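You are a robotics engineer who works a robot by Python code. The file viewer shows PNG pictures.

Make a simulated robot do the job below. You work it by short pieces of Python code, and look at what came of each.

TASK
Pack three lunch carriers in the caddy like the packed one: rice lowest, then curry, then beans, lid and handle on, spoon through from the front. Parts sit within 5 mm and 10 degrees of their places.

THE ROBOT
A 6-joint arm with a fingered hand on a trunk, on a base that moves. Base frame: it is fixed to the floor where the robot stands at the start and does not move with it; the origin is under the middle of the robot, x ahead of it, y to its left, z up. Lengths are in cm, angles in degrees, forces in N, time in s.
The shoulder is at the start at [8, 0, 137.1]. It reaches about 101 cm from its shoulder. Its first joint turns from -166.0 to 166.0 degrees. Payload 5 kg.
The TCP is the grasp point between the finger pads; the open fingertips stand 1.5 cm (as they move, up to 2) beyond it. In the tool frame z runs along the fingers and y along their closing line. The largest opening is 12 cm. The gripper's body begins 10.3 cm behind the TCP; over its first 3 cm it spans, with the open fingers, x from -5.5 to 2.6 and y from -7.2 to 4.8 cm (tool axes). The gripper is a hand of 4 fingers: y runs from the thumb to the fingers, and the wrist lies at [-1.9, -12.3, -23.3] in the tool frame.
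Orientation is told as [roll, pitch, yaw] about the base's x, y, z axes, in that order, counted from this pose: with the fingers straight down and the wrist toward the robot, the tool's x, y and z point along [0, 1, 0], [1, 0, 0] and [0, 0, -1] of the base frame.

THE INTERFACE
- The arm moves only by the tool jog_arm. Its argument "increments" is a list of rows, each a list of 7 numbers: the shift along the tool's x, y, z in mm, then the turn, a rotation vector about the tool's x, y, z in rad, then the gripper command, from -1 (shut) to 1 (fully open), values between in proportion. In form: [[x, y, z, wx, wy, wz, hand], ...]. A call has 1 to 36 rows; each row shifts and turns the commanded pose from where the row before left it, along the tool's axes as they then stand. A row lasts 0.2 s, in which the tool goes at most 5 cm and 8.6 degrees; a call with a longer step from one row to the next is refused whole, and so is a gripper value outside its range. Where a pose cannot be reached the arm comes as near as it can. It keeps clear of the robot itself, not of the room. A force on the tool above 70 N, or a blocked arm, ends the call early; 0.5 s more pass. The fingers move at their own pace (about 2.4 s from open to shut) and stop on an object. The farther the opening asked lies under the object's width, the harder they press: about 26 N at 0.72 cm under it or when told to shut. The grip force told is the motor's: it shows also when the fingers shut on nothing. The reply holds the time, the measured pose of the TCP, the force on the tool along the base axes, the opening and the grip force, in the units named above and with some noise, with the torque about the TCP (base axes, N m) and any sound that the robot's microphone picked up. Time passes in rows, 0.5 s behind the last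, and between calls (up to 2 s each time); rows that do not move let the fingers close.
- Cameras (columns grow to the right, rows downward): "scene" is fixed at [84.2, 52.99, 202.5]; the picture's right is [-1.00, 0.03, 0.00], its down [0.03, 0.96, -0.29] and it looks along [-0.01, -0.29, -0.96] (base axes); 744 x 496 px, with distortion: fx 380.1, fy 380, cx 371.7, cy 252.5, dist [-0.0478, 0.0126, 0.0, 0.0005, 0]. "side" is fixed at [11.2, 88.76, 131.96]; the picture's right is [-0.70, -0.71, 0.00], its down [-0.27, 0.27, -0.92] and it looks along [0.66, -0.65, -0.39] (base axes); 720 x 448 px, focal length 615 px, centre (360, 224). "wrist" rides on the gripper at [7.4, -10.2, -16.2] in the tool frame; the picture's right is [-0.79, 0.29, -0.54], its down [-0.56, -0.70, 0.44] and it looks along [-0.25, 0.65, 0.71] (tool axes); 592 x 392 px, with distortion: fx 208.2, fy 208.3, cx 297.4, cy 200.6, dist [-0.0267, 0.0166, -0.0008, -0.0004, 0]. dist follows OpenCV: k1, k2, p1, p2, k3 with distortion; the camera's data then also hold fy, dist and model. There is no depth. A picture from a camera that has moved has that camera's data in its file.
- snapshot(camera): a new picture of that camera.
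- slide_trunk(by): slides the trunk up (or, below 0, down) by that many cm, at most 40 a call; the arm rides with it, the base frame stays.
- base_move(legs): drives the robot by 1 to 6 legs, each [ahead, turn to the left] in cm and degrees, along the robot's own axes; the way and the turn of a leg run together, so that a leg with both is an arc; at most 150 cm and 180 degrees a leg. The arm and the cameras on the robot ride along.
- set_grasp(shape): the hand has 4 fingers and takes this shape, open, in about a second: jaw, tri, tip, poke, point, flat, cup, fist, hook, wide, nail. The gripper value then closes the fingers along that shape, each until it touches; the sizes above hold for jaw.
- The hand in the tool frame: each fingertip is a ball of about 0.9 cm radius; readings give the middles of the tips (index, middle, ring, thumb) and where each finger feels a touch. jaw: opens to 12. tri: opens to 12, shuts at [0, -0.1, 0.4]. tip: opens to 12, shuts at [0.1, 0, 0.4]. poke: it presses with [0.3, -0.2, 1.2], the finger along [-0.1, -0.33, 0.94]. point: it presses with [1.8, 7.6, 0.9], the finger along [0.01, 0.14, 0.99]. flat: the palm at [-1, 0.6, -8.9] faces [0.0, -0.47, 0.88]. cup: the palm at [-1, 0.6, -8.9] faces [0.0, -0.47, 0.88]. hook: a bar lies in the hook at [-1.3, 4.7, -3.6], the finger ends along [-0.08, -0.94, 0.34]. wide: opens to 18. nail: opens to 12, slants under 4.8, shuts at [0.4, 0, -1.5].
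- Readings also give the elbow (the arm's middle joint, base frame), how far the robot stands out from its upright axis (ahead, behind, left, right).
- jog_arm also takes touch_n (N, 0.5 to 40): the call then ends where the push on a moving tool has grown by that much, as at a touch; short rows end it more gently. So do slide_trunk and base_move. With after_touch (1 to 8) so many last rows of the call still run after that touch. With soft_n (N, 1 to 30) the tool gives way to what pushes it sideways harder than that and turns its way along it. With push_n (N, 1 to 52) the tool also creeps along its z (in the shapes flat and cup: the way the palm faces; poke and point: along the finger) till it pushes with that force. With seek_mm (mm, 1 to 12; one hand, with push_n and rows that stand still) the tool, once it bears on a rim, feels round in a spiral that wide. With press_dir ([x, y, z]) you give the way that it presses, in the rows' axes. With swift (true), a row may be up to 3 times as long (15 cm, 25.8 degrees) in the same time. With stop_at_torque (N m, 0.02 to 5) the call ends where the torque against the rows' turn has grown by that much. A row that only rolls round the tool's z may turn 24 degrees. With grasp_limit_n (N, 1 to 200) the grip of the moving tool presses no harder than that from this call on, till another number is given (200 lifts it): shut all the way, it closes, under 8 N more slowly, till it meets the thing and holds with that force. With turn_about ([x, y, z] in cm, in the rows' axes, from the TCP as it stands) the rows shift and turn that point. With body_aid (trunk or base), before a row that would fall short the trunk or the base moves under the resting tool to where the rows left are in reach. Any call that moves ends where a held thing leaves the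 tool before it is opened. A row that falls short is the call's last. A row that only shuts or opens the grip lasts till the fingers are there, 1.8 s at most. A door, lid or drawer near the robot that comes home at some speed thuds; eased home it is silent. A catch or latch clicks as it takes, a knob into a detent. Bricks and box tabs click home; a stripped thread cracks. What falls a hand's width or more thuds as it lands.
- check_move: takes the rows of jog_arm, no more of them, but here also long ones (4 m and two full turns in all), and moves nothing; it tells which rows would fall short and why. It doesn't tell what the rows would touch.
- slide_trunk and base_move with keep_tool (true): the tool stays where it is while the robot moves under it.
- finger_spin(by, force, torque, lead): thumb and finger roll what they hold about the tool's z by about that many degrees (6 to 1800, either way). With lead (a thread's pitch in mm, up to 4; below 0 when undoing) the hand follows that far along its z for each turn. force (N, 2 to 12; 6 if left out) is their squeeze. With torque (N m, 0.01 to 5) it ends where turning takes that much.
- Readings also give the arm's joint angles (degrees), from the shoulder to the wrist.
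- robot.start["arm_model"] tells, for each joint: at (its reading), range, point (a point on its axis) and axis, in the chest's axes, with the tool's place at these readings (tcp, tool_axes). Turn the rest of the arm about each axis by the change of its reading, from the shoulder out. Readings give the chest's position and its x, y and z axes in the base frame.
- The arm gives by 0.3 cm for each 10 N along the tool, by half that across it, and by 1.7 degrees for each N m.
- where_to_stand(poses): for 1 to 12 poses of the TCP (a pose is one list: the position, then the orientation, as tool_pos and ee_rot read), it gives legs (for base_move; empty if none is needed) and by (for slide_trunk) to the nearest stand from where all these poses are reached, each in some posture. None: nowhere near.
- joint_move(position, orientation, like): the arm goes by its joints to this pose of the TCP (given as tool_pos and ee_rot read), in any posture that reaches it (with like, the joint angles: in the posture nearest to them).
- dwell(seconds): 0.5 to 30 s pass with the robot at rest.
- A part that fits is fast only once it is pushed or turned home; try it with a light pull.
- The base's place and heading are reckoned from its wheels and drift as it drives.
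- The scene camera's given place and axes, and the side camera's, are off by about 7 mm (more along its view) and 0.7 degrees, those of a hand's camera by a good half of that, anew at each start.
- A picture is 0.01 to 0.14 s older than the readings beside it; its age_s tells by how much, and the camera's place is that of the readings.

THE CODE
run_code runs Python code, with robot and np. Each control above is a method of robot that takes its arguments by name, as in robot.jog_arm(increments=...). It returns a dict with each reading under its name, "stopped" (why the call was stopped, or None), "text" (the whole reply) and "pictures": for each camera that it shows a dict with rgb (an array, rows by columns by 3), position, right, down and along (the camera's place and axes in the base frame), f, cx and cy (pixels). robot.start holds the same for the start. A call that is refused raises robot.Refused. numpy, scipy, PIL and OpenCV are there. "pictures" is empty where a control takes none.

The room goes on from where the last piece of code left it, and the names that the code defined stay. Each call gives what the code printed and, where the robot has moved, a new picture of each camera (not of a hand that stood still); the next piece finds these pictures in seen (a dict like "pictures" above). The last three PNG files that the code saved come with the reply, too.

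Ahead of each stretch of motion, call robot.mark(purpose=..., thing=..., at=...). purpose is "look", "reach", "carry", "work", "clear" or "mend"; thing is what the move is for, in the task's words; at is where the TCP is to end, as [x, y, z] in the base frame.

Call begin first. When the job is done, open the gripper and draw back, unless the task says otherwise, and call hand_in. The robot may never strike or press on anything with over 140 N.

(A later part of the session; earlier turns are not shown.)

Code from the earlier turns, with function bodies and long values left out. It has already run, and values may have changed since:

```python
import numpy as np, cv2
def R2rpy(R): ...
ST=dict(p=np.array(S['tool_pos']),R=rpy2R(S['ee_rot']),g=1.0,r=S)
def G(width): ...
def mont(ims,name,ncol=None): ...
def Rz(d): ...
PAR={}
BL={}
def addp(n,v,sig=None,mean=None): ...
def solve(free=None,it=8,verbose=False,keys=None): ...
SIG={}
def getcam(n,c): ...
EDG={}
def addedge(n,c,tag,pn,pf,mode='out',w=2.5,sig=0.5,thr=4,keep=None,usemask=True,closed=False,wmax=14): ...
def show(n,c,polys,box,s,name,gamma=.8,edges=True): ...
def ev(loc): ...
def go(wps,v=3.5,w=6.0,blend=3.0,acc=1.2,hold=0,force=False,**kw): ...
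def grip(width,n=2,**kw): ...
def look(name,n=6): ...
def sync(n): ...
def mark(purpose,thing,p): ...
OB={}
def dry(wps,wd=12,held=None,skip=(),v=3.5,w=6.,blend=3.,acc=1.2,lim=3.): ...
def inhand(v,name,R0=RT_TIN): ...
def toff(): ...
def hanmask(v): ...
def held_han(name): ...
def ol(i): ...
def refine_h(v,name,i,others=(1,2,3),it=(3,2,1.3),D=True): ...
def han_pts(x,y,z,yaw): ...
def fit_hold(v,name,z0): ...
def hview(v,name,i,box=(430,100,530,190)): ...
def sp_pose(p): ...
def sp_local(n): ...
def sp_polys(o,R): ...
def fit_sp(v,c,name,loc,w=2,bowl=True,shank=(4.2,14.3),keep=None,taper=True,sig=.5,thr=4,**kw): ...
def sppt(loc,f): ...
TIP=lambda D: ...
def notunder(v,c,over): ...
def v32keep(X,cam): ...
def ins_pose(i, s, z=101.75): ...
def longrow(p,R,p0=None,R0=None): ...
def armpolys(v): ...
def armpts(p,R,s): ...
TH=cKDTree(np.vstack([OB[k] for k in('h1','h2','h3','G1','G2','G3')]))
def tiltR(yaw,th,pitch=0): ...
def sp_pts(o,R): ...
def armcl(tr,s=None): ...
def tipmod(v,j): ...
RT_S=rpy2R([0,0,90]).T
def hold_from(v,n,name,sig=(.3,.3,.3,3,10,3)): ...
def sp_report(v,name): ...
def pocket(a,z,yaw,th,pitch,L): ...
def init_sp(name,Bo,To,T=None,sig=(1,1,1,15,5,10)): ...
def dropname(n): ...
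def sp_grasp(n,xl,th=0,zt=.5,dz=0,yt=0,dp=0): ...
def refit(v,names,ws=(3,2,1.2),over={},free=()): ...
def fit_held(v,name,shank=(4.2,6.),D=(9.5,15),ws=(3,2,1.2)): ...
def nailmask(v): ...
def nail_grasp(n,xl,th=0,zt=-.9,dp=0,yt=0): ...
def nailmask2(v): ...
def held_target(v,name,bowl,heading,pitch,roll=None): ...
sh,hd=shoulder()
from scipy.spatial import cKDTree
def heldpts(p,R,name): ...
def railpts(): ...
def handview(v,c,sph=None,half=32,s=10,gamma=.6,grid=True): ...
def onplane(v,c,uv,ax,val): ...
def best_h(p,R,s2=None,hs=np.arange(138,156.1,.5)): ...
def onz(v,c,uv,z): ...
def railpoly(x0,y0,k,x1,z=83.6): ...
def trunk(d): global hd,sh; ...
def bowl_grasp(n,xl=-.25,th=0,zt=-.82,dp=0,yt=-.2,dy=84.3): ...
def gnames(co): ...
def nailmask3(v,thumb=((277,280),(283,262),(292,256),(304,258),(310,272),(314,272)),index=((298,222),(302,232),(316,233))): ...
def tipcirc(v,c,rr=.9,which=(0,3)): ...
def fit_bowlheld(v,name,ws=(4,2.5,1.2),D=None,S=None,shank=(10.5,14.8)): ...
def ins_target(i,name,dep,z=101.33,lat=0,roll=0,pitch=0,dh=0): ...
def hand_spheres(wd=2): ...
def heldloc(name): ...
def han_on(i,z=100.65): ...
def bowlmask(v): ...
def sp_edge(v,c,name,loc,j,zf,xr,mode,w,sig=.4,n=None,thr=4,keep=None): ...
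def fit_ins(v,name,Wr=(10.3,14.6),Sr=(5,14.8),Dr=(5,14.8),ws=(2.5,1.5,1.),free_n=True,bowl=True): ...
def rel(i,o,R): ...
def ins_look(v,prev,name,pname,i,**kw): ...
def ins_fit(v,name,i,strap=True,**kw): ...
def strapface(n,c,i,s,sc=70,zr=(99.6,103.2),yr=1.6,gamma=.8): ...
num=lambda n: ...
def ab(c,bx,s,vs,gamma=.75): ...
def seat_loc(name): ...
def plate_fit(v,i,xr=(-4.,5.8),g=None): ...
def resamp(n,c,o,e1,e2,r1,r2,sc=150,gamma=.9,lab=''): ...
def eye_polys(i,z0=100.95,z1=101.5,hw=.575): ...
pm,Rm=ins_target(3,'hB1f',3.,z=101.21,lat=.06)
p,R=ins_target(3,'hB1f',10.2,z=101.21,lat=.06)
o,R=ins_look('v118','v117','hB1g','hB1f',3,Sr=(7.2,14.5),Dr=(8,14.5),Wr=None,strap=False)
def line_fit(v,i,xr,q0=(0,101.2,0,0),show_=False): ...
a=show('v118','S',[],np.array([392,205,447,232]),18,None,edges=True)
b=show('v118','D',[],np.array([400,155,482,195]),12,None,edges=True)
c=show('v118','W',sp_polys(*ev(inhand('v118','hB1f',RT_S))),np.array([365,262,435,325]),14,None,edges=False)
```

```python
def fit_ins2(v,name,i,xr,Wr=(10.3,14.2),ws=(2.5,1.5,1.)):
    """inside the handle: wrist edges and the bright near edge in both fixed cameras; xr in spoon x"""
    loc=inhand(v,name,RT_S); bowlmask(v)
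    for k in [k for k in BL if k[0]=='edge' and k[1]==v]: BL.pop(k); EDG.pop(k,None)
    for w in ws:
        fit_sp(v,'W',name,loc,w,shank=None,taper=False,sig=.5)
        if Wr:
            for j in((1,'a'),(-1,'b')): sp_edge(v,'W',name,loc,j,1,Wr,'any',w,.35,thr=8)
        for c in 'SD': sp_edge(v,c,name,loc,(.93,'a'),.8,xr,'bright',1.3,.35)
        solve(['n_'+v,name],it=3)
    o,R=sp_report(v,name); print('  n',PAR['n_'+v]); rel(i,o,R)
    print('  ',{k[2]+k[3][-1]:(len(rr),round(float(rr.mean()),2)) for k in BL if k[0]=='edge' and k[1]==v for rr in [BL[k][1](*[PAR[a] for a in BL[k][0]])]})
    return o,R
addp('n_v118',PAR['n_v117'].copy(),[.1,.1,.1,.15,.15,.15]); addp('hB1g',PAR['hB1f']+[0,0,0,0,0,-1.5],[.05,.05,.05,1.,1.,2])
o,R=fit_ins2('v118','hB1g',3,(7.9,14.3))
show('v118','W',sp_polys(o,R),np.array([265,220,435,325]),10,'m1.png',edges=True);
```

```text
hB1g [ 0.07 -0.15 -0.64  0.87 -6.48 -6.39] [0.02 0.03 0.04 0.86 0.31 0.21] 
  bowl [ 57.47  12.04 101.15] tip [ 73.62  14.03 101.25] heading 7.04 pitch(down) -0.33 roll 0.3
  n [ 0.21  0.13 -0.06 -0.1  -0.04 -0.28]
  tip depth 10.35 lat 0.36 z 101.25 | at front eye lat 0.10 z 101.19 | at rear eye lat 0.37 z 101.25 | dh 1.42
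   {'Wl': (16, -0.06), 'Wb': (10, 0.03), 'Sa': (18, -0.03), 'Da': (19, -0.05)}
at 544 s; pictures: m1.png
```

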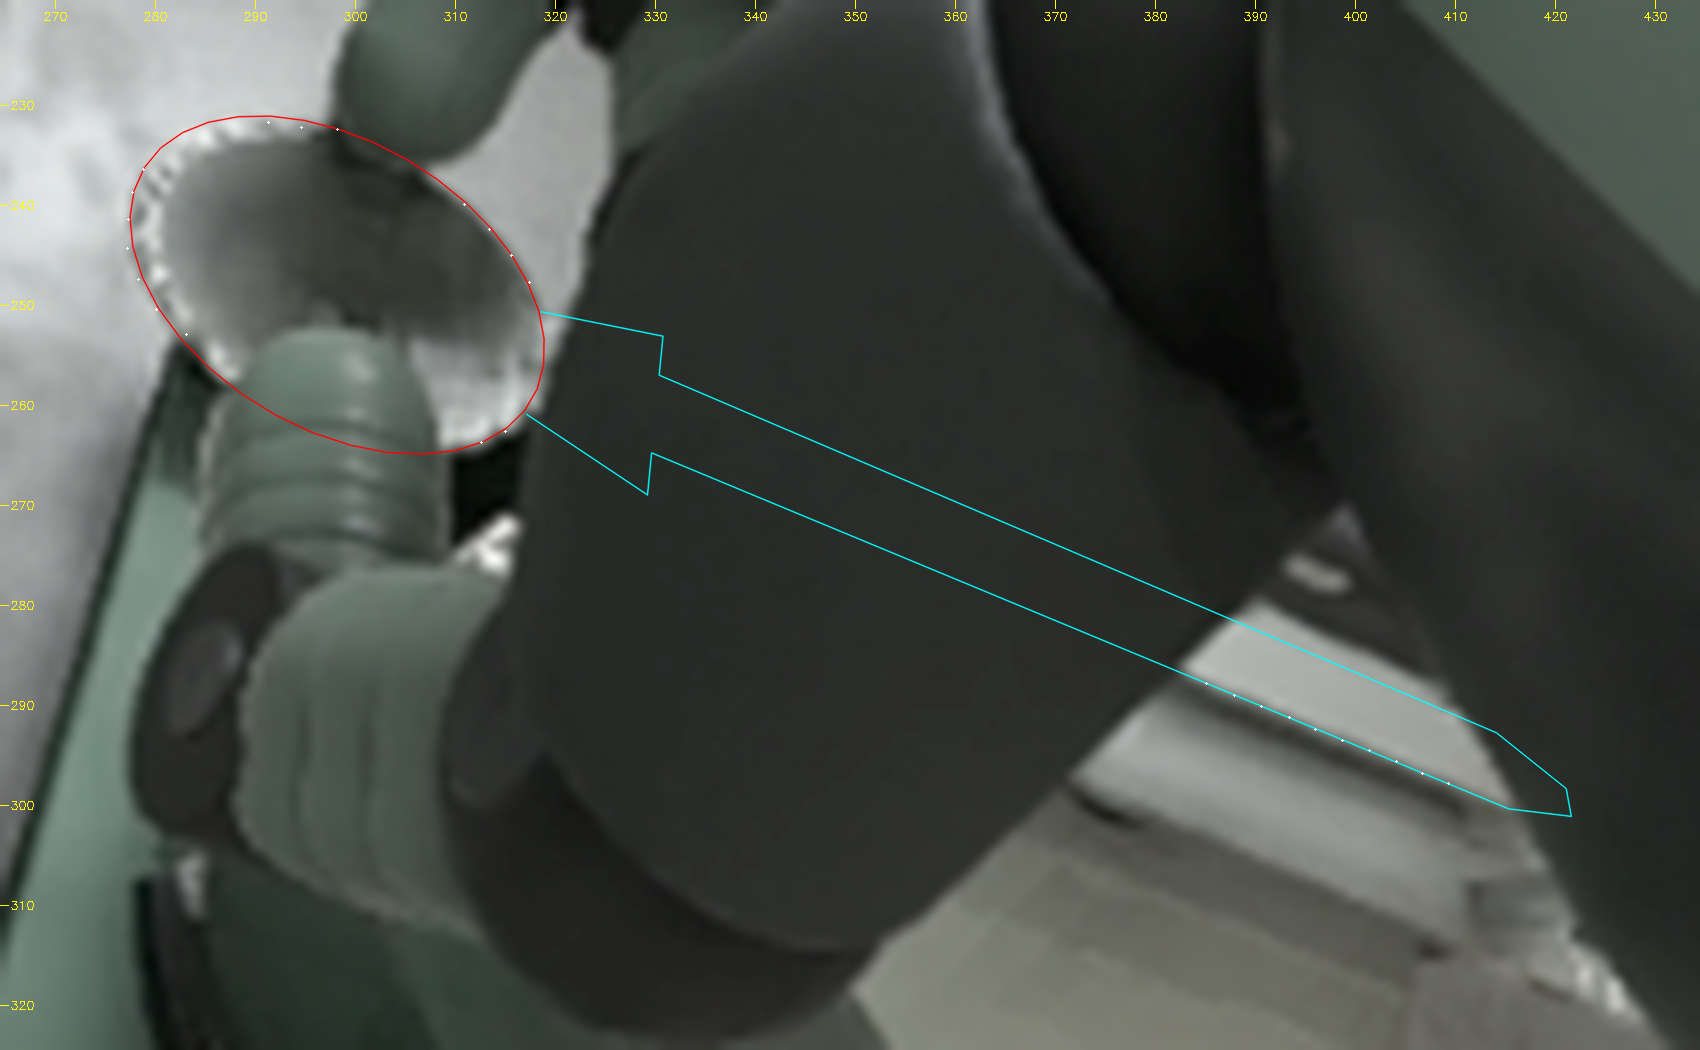

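```python
sync('v118')
pm,Rm=ins_target(3,'hB1g',10.45,z=101.19,lat=.02); p,R=ins_target(3,'hB1g',11.8,z=101.19,lat=.02); print(pm-ST['p'],p-ST['p'],R2rpy(R),R2rpy(ST['R']))
r=go([(pm,Rm,None),(p,R,None)],.18,.6,.05,acc=.3,touch_n=1.5)
def in_look(v,prev,name,pname,i,xr,**kw):
    look(v); addp('n_'+v,PAR['n_'+prev].copy(),[.1,.1,.1,.15,.15,.15]); addp(name,PAR[pname].copy(),[.08,.05,.05,1,1.5,2])
    o,R=fit_ins2(v,name,i,xr,**kw); plate_fit(v,i,xr=(-4,6)); polys=sp_polys(o,R)
    a=show(v,'W',polys,np.array([270,220,435,345]),6,None,edges=True)
    u=getcam(v,'S').proj(np.r_[PAR[f'G{i}'][:2],101][None])[0].astype(int); b=show(v,'S',[],np.array([u[0]-35,u[1]-15,u[0]+47,u[1]+15]),12,None,edges=False)
    u=getcam(v,'D').proj(np.r_[PAR[f'G{i}'][:2],101][None])[0].astype(int); bx=np.array([u[0]-48,u[1]-32,u[0]+75,u[1]+22])
    c=show(v,'D',polys+eye_polys(i),bx,8,None,edges=False); d=show(v,'D',[],bx,8,None,edges=False)
    mont([np.vstack([a[:,:984],b[:,:984]]),np.vstack([c[:,:984],d[:,:984]])],'m1.png'); return o,R
o,R=in_look('v119','v118','hB1h','hB1g',3,(6.5,12.8))
```

```text
[0.09 0.07 0.03] [1.43 0.2  0.03] [ 6.51 -0.51 89.2 ] [ 6.23 -0.87 90.63]
t 546.5 stop None p [ 58.74  12.1  100.53] rpy [ 6.64 -0.64 89.33] F [-0.3, 1.0, 0.8] M [0.0, -0.03, 0.03] w 1.91 gf 7.8 q [34.2, -0.5, 0.0, 114.6, 32.1, -91.9, -41.0] h 153.91
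    touch: [[-0.02, 1.29, -0.69], -, -, [0.46, -1.62, -0.72]]
hB1h [ 0.07 -0.13 -0.65  0.82 -6.7  -6.81] [0.03 0.03 0.04 0.86 0.34 0.21] 
  bowl [ 58.94  12.19 101.18] tip [ 75.13  13.86 101.23] heading 5.92 pitch(down) -0.17 roll 0.1
  n [ 0.2   0.22  0.01 -0.1  -0.05 -0.25]
  tip depth 11.83 lat 0.04 z 101.23 | at front eye lat -0.02 z 101.20 | at rear eye lat 0.04 z 101.23 | dh 0.30
   {'Wl': (14, -0.3), 'Wa': (3, -1.0), 'Wb': (10, 0.23), 'Sa': (18, -0.11), 'Da': (17, 0.06)}
v119 PL3 [  0.03 100.73  -0.5   -0.05] [0.04 0.02 0.6  0.39]
at 546 s; pictures: scene, wrist, side, m1.png
```

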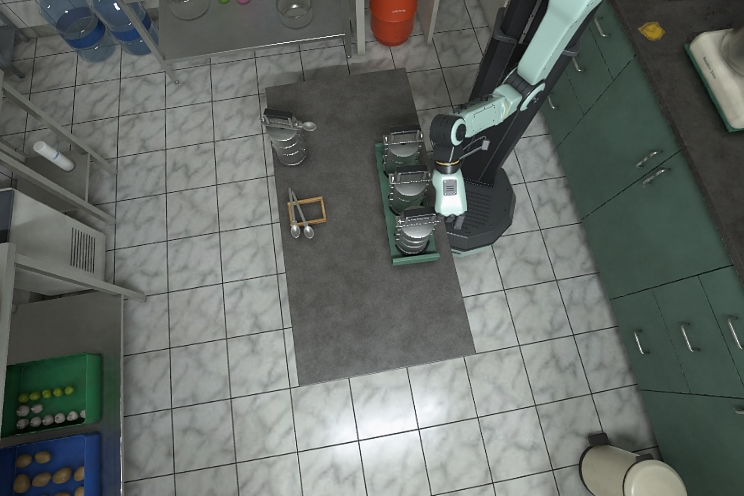

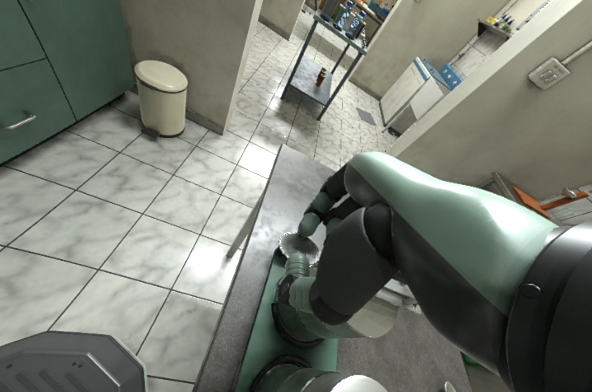

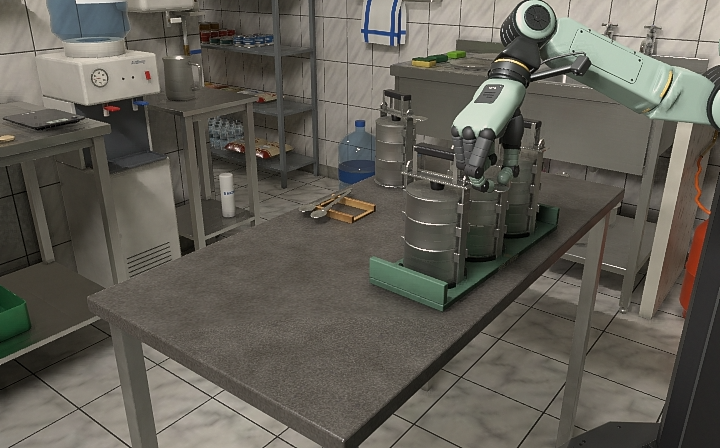

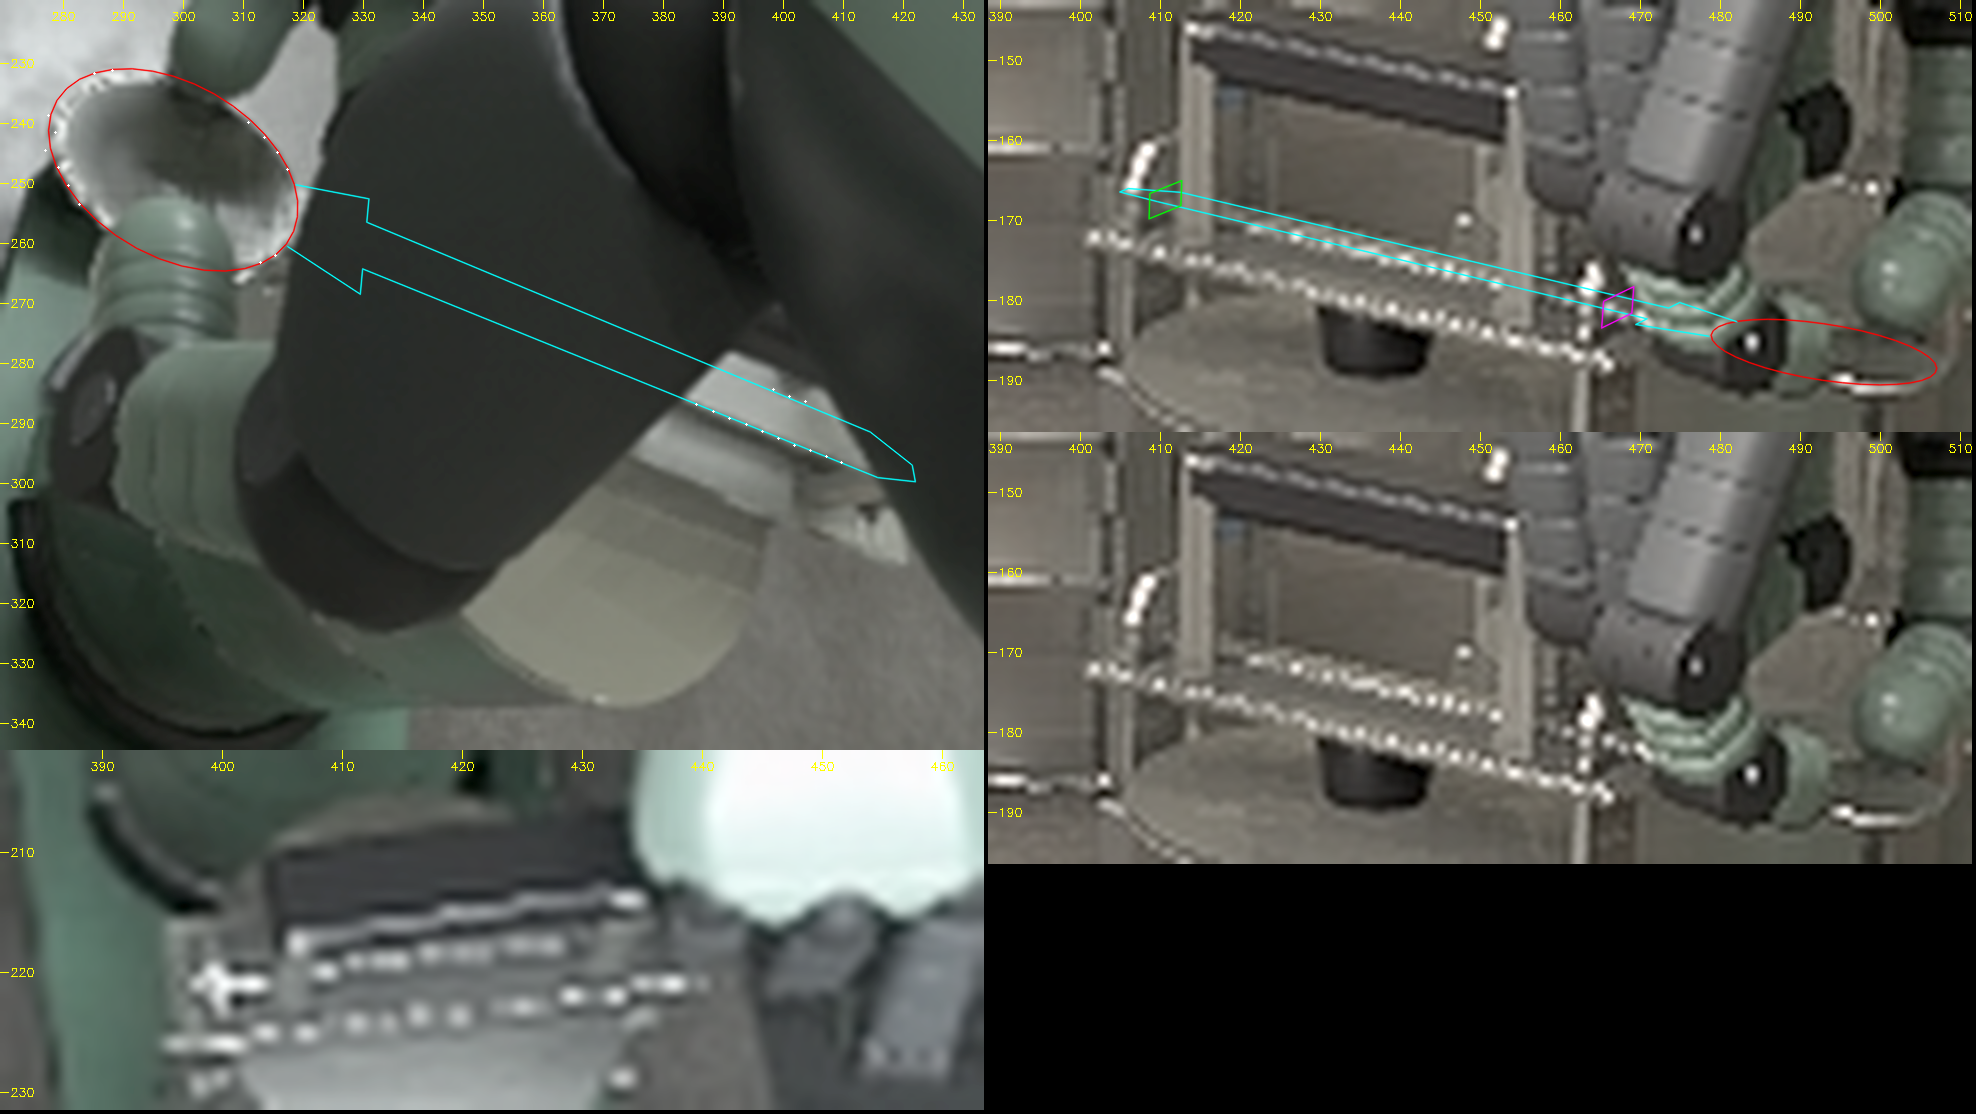

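```python
sync('v119')
PAR['hTmp']=PAR['hB1h']+[0,0,0,0,4.,0]; pm,Rm=ins_target(3,'hTmp',12.1,z=101.19,lat=.02)
PAR['hTmp']=PAR['hB1h']+[0,0,0,0,5.5,0]; p,R=ins_target(3,'hTmp',12.68,z=101.19,lat=.02); print(pm-ST['p'],p-ST['p'],R2rpy(R),R2rpy(ST['R']))
r=go([(pm,Rm,None),(p,R,None)],.15,1.5,.05,acc=.3,touch_n=1.5)
o,R=in_look('v120','v119','hB1i','hTmp',3,(5.8,12.))
```

```text
[0.3  0.09 0.01] [0.9  0.15 0.01] [ 1.25 -0.74 88.8 ] [ 6.58 -0.54 89.07]
t 548.2 stop None p [ 59.47  12.37 100.66] rpy [ 1.42 -0.5  88.97] F [-0.2, -0.9, -0.5] M [0.01, 0.07, 0.02] w 1.91 gf 7.7 q [32.4, -1.6, 0.0, 116.5, 27.9, -89.0, -42.0] h 153.91
    touch: [[0.1, 1.3, -0.83], -, -, [-0.06, -1.65, -0.71]]
hB1i [ 0.03 -0.13 -0.64  1.06 -2.19 -6.92] [0.03 0.03 0.04 0.86 0.34 0.21] 
  bowl [ 59.66  12.39 101.23] tip [ 75.85  13.98 101.46] heading 5.60 pitch(down) -0.81 roll -0.6
  n [ 0.2   0.15 -0.07 -0.1  -0.04 -0.3 ]
  tip depth 12.56 lat 0.08 z 101.46 | at front eye lat 0.09 z 101.29 | at rear eye lat 0.08 z 101.44 | dh -0.02
   {'Wl': (18, -0.36), 'Wb': (9, -0.1), 'Sa': (18, 0.01), 'Da': (18, -0.06)}
v120 PL3 [ -0.03 100.75  -0.22  -1.48] [0.04 0.02 0.6  0.39]
at 548 s; pictures: scene, wrist, side, m1.png
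```

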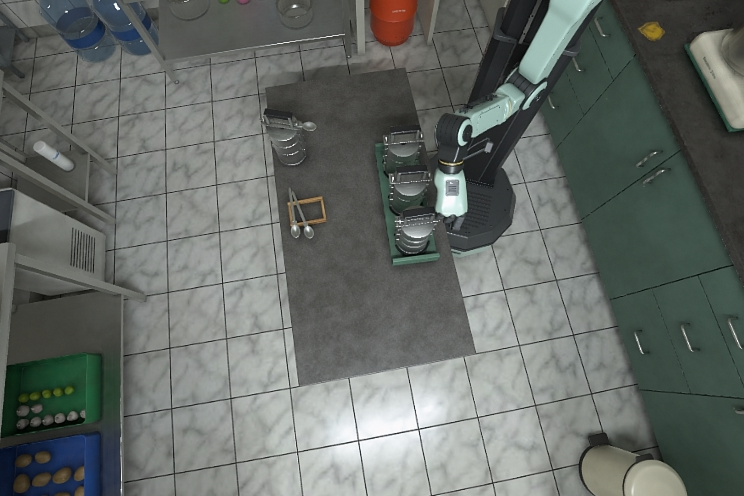

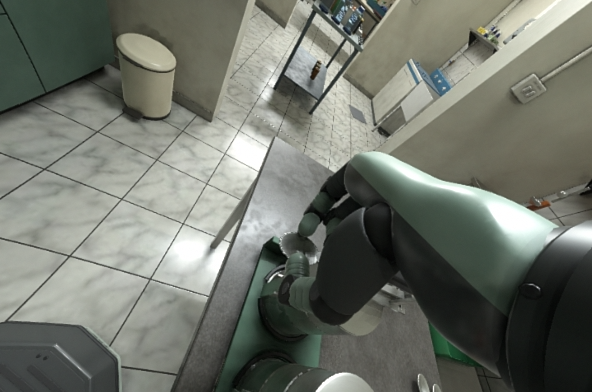

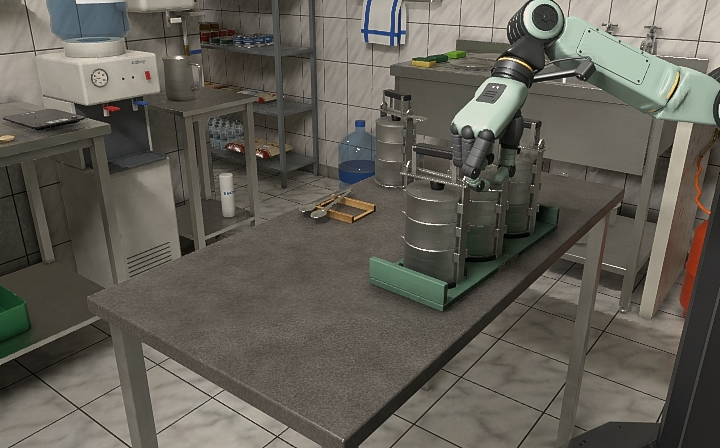

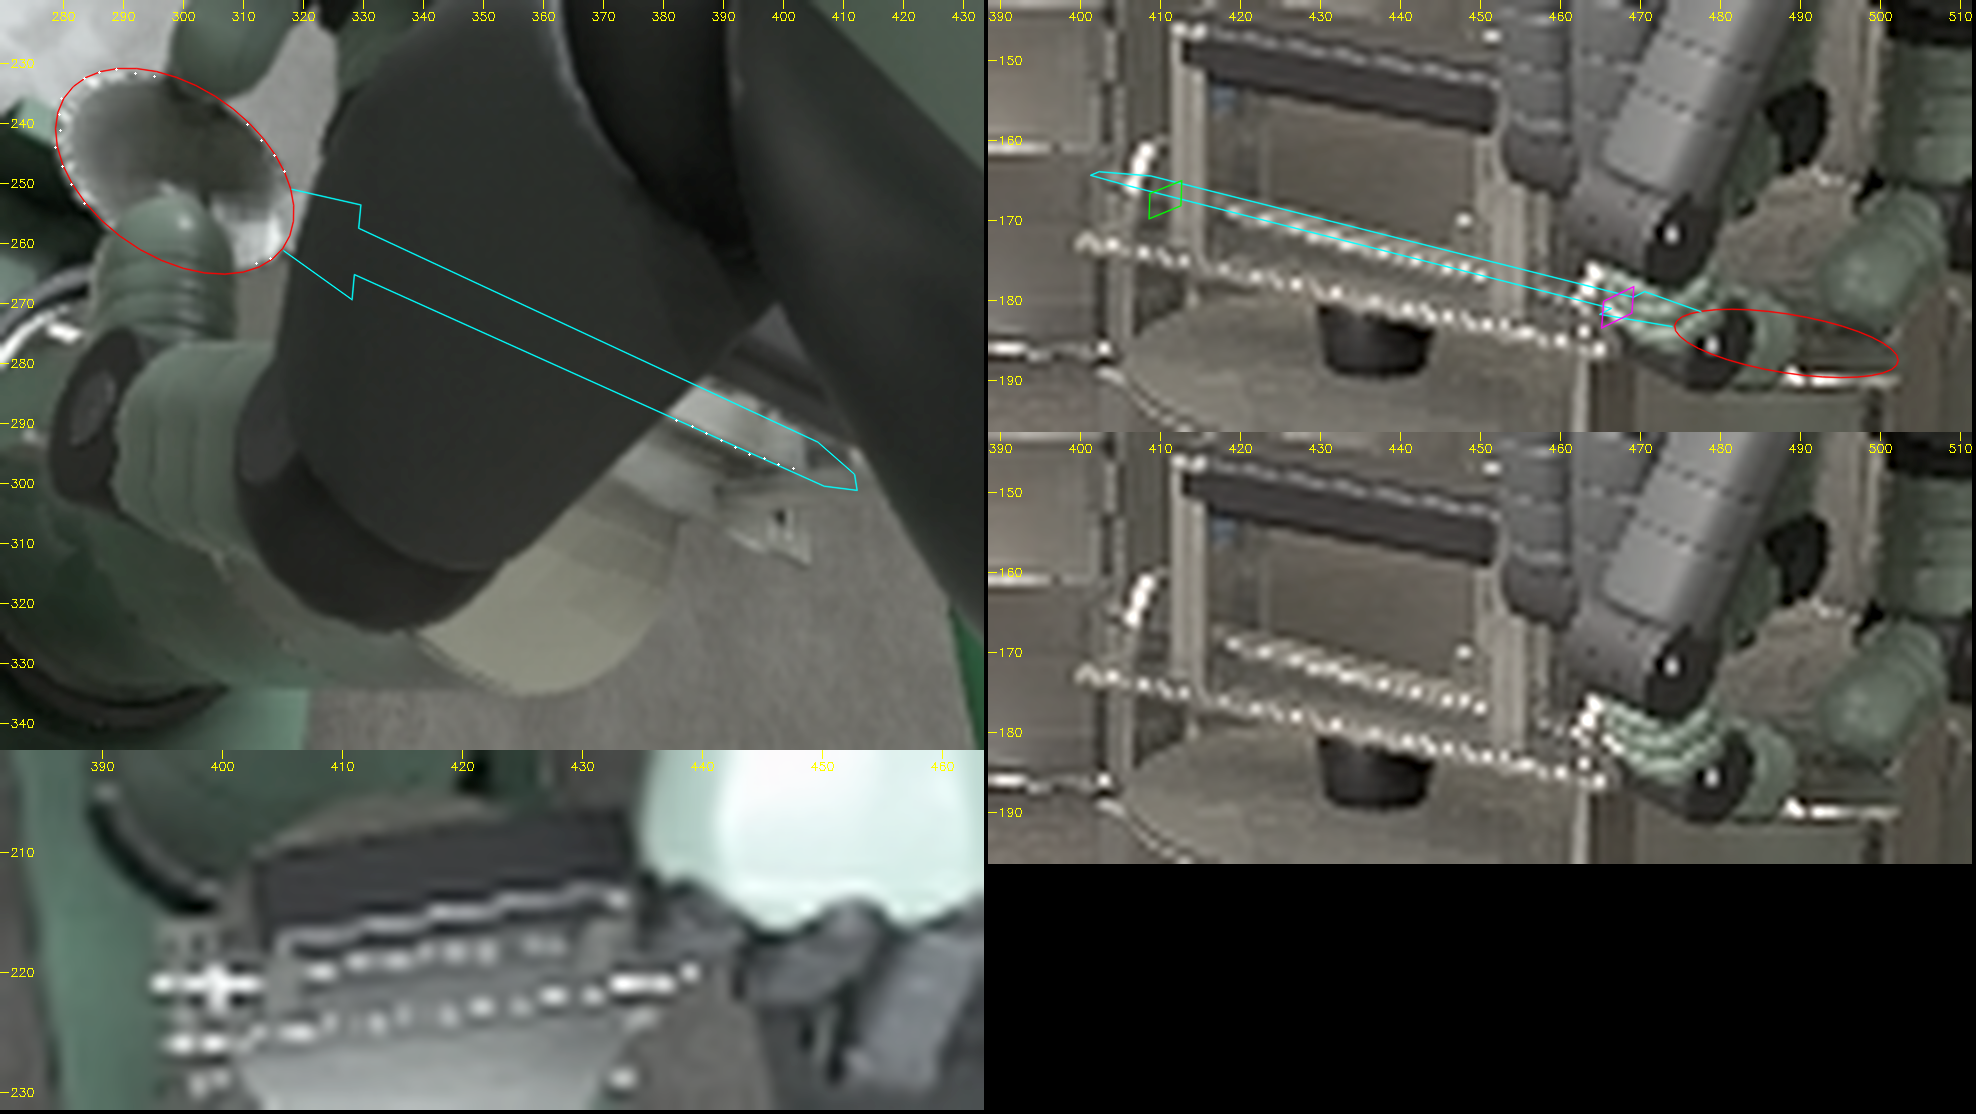

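```python
sync('v120'); u3=Rz(PAR['G3'][2])[:,0]
mark('clear','spoon 1',ST['p']-2*u3+[0,0,9])
r=grip(3.6,2); print('free','touch:' not in r['text'])
look('v121'); addp('n_v121',PAR['n_v120'].copy(),[.1,.1,.1,.15,.15,.15])
def final_look(v,i):
    u=getcam(v,'S').proj(np.r_[PAR[f'G{i}'][:2],101][None])[0].astype(int); b=show(v,'S',[],np.array([u[0]-35,u[1]-15,u[0]+47,u[1]+15]),12,None,edges=False)
    u=getcam(v,'D').proj(np.r_[PAR[f'G{i}'][:2],101][None])[0].astype(int); bx=np.array([u[0]-48,u[1]-32,u[0]+75,u[1]+22])
    d=show(v,'D',[],bx,8,None,edges=False); a=show(v,'W',sp_polys(*ev(inhand('v120','hB1i',RT_S))) if i==3 else [],np.array([270,200,435,335]),6,None,edges=False)
    mont([a[:,:984],np.vstack([b[:,:984],d[:,:984]])],'m1.png')
final_look('v121',3); plate_fit('v121',3,xr=(-4,6))
```

```text
t 549.8 stop None p [ 59.58  12.44 100.64] rpy [ 1.35 -0.48 88.81] F [-0.8, 0.2, -0.8] M [0.01, 0.0, 0.01] w 3.57 gf 0.0 q [32.4, -1.7, 0.0, 116.6, 27.9, -88.9, -42.0] h 153.91
    mean force: [-0.23, 0.13, -0.14]
   tips [[0.34, 2.72, -1.5], [-1.25, -0.37, -5.61], [-3.35, -0.77, -6.63], [0.32, -2.84, -1.56]]
free True
v121 PL3 [  0.   100.73  -0.44  -0.07] [0.04 0.02 0.59 0.39]
at 550 s; pictures: scene, wrist, side, m1.png
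```

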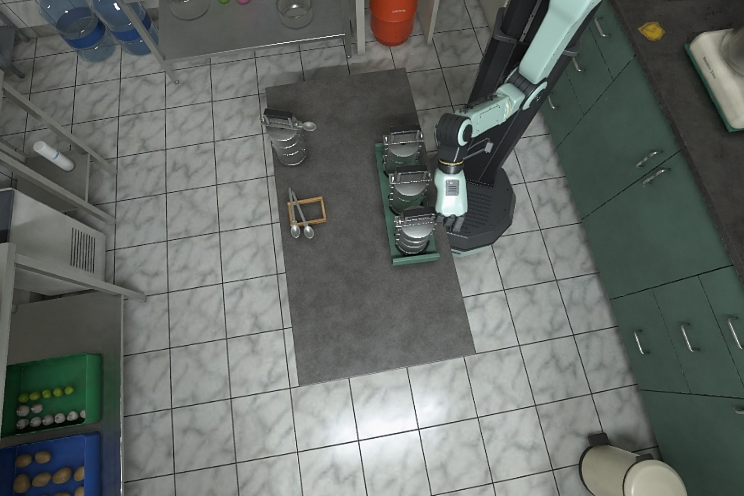

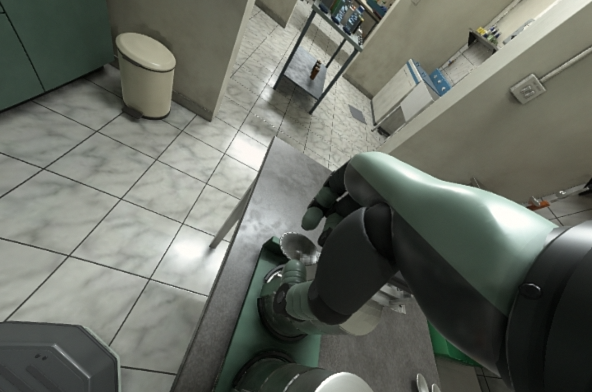

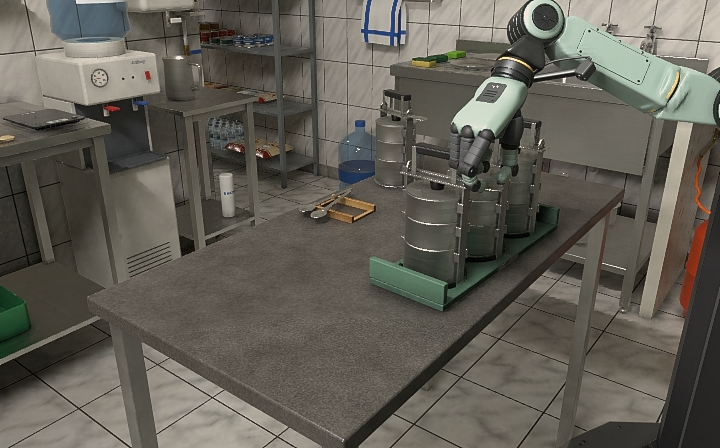

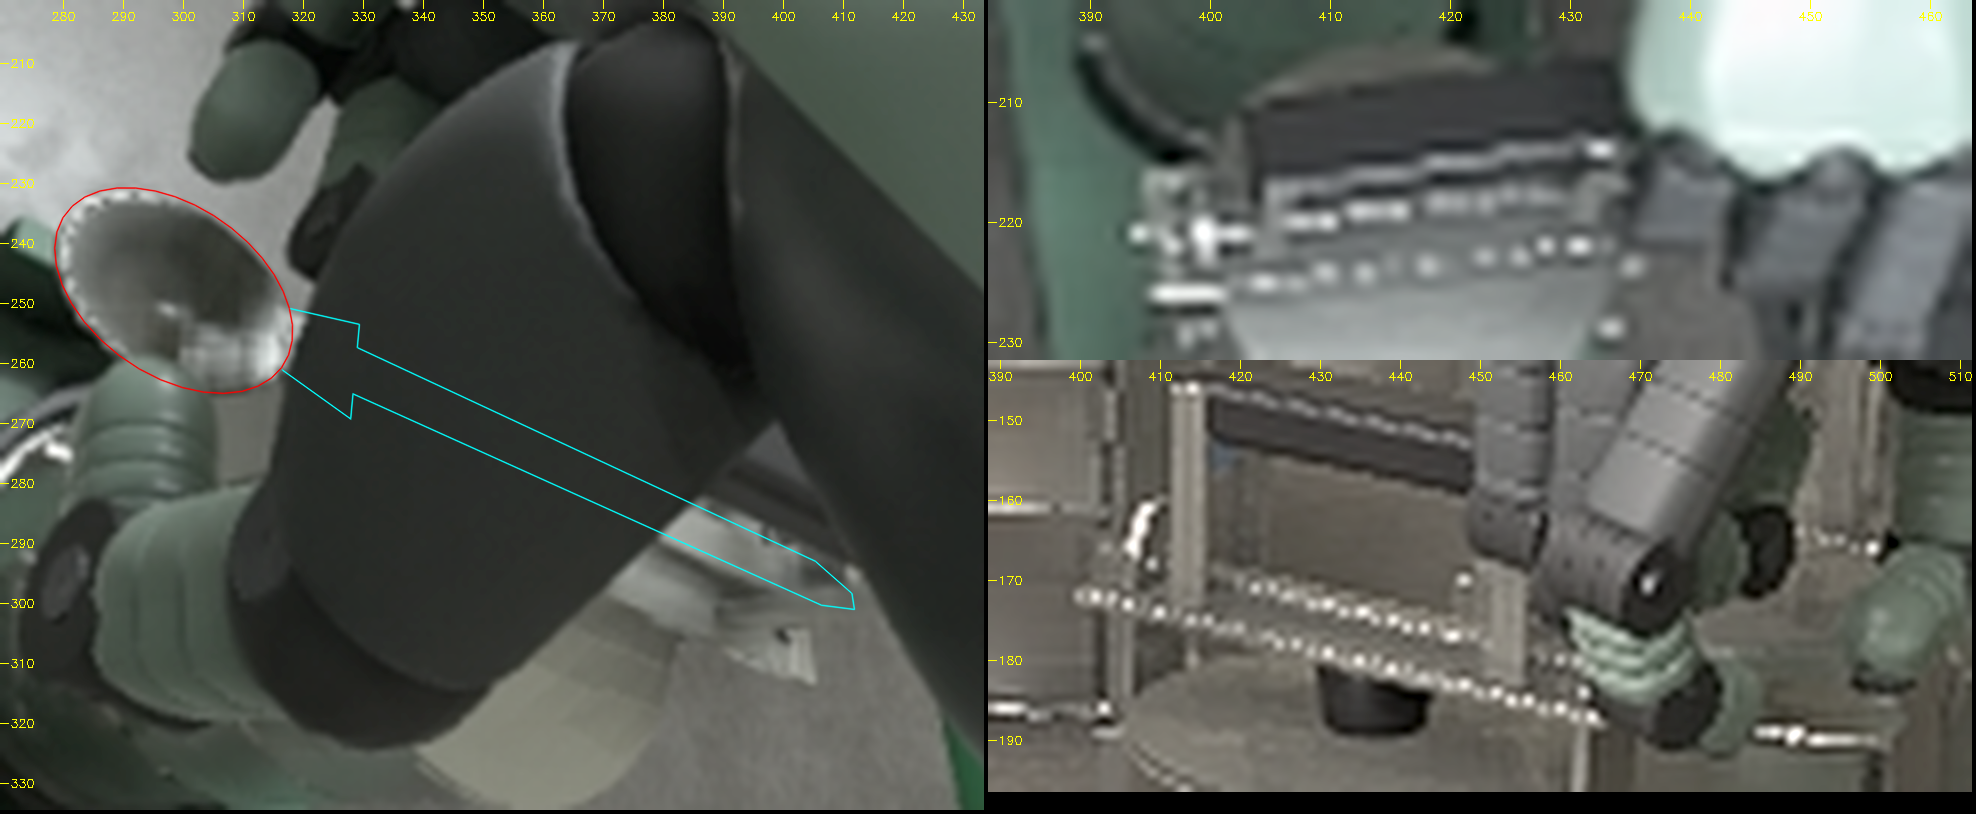

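```python
sync('v121')
def spoon_in(i,dep=12.6):
    g=PAR[f'G{i}']; Rg=Rz(g[2]); return np.r_[g[:2],101.1]+Rg[:,0]*(dep-5.52-PAR['SP'][9]),Rg
OB['sp_in3']=sp_pts(*spoon_in(3)); TH=cKDTree(np.vstack([TH.data,OB['sp_in3']]))
OB['P2']=sp_pts(*sp_pose(PAR['Q2d'])); OB['P3']=sp_pts(*sp_pose(PAR['Q3b']))
P_=PAR['Q2d'].copy(); P_[2]=83.68; P_[3:5]=0; PAR['tmp']=P_
for th in (-3,-1.5,0):
    for dp in (0,3):
        p,R=bowl_grasp('tmp',xl=-.1,th=th,dp=dp,yt=0); print(th,dp,p,R2rpy(R),best_h(p,R))
P_=PAR['Q3b'].copy(); P_[3:5]=0; PAR['tmp2']=P_
U=np.array([np.cos(np.radians(hd)),np.sin(np.radians(hd))])
for th in (-2,0,3):
    p,R=bowl_grasp('tmp2',xl=-.1,th=th); print('sp3',th,[(f,best_h(p,R,sh[:2]+f*U,np.arange(132,156.1,.5))) for f in (0,6,12,18)])
```

```text
-3 0 [102.66   9.67  82.86] [-0.   -3.   15.61] (1.4, 147.0, 74.3)
-3 3 [102.65   9.71  82.84] [ 3.   -3.   15.61] (1.9, 147.5, 74.5)
-1.5 0 [102.64   9.66  82.86] [ 0.   -1.5  15.61] (1.6, 146.5, 74.3)
-1.5 3 [102.63   9.71  82.84] [ 3.   -1.5  15.61] (2.2, 147.0, 74.5)
0 0 [102.62   9.66  82.86] [ 0.    0.   15.61] (2.0, 146.0, 74.3)
0 3 [102.61   9.7   82.84] [ 3.    0.   15.61] (2.5, 146.5, 74.5)
sp3 -2 [(0, (0.5, 139.5, 74.3)), (6, (2.4, 146.5, 74.4)), (12, (3.9, 151.5, 74.3)), (18, (5.8, 155.5, 74.4))]
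sp3 0 [(0, (0.8, 138.5, 74.3)), (6, (3.0, 146.0, 74.5)), (12, (4.4, 151.0, 74.3)), (18, (6.0, 155.0, 74.3))]
sp3 3 [(0, (1.3, 137.0, 74.4)), (6, (3.2, 144.5, 74.3)), (12, (4.8, 150.0, 74.3)), (18, (6.7, 154.5, 74.5))]
at 550 s; pictures: none, as the robot has not moved
```

```python
for dy in (84.3,86.3,88.3):
    p,R=bowl_grasp('tmp',xl=-.1,th=-2.5,dp=3,yt=0,dy=dy); print(dy,p,R2rpy(R),best_h(p,R,hs=np.arange(144,150,.25)))
pB,R_B=bowl_grasp('tmp',xl=-.1,th=-2.5,dp=3,yt=0,dy=86.3)
p0=ST['p'].copy()
wps=[(p0-1.2*u3+[0,0,1.6],None,None),(p0-1.2*u3+[0,0,9],tiltR(85,0,1),None),(np.array([78,12.5,111.5]),tiltR(55,-1,2),None),(np.array([96,10.5,106.]),tiltR(25,-2,3),G(3.1)),(pB+[-1,0,15],R_B,G(3.1))]
tr=dry(wps,3.6,None,v=4.2,w=6.5,blend=2.,acc=1.0,lim=3.); armcl(tr)
```

```text
84.3 [102.65   9.71  82.84] [ 3.   -2.5  15.61] (1.9, 147.25, 74.4)
86.3 [102.66   9.72  82.84] [ 3.   -2.5  17.61] (2.2, 147.25, 74.5)
88.3 [102.67   9.72  82.84] [ 3.   -2.5  19.61] (2.2, 147.0, 74.4)
rows 19 j6 max 101 (row 4) reach max 69.3 al min 4 | {('mid', 'G3'): (2.8, 0), ('ring', 'G3'): (2.0, 0), ('tip', 'h3'): (2.8, 0), ('mid', 'h3'): (2.7, 0), ('ring', 'h3'): (0.3, 0), ('tip', 'sp_in3'): (0.9, 0), ('mid', 'sp_in3'): (2.9, 0), ('thumb', 'sp_in3'): (2.9, 0)}
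   every row is in reach
   arm over handles 10.4 (row 18) d 40.6..69.3 j6 101
at 550 s; pictures: scene, wrist, side
```

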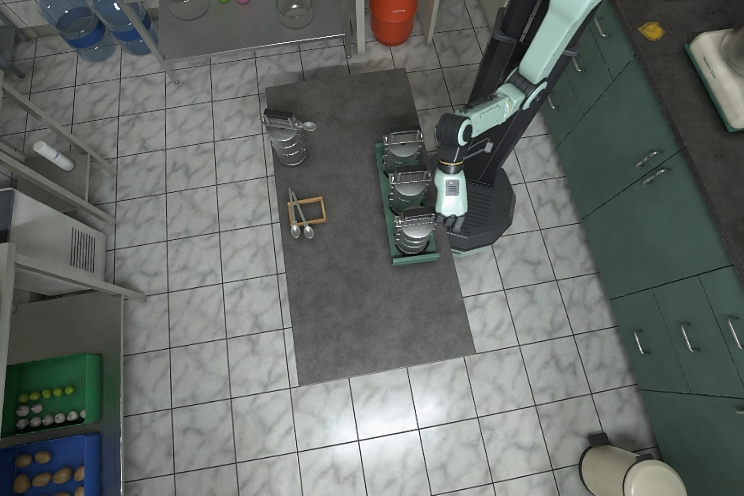

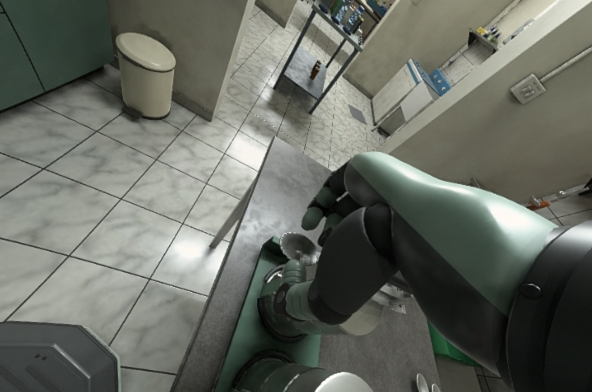

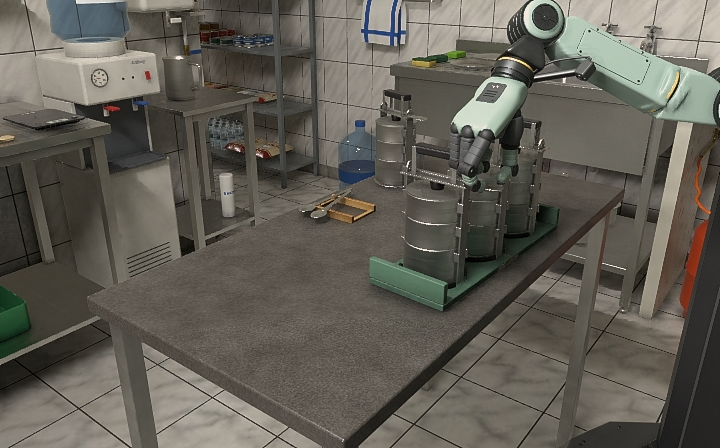

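```python
mark('reach','spoon 2',pB)
r=go(wps,4.2,6.5,2.,acc=1.0)
r=trunk(147.1-r['chest position'][2])
look('v122'); addp('n_v122',PAR['n_v110'].copy(),[.2,.2,.2,.15,.15,.2])
polys=sp_polys(*sp_pose(PAR['Q2d']))+sp_polys(*sp_pose(PAR['Q3b']))
a=show('v122','W',polys,np.array([220,210,420,380]),5,None,edges=False)
u=getcam('v122','S').proj(np.r_[PAR['G3'][:2],101][None])[0].astype(int); b=show('v122','S',[],np.array([u[0]-35,u[1]-15,u[0]+60,u[1]+15]),10,None,edges=False)
u=getcam('v122','D').proj(np.r_[PAR['G3'][:2],101][None])[0].astype(int); bx=np.array([u[0]-48,u[1]-32,u[0]+75,u[1]+22]); d=show('v122','D',sp_polys(*spoon_in(3)),bx,8,None,edges=False)
mont([a[:,:990],np.vstack([b[:,:950],d[:,:950]])],'m1.png')
```

```text
t 553.9 stop None p [101.57   9.76  97.87] rpy [ 3.1  -2.47 17.87] F [-0.9, -0.6, -0.6] M [0.01, 0.0, 0.0] w 3.05 gf 0.0 q [47.8, 34.8, 0.0, 58.2, -2.2, -53.5, 8.5] h 153.91
t 555.3 stop None p [101.53   9.74  91.11] rpy [ 3.13 -2.56 18.01] F [0.3, -0.1, 0.1] M [-0.02, 0.0, 0.02] w 3.05 gf 0.1 q [47.8, 34.7, 0.0, 58.5, -2.3, -53.6, 8.5] h 146.9
at 555 s; pictures: scene, wrist, side, m1.png
```

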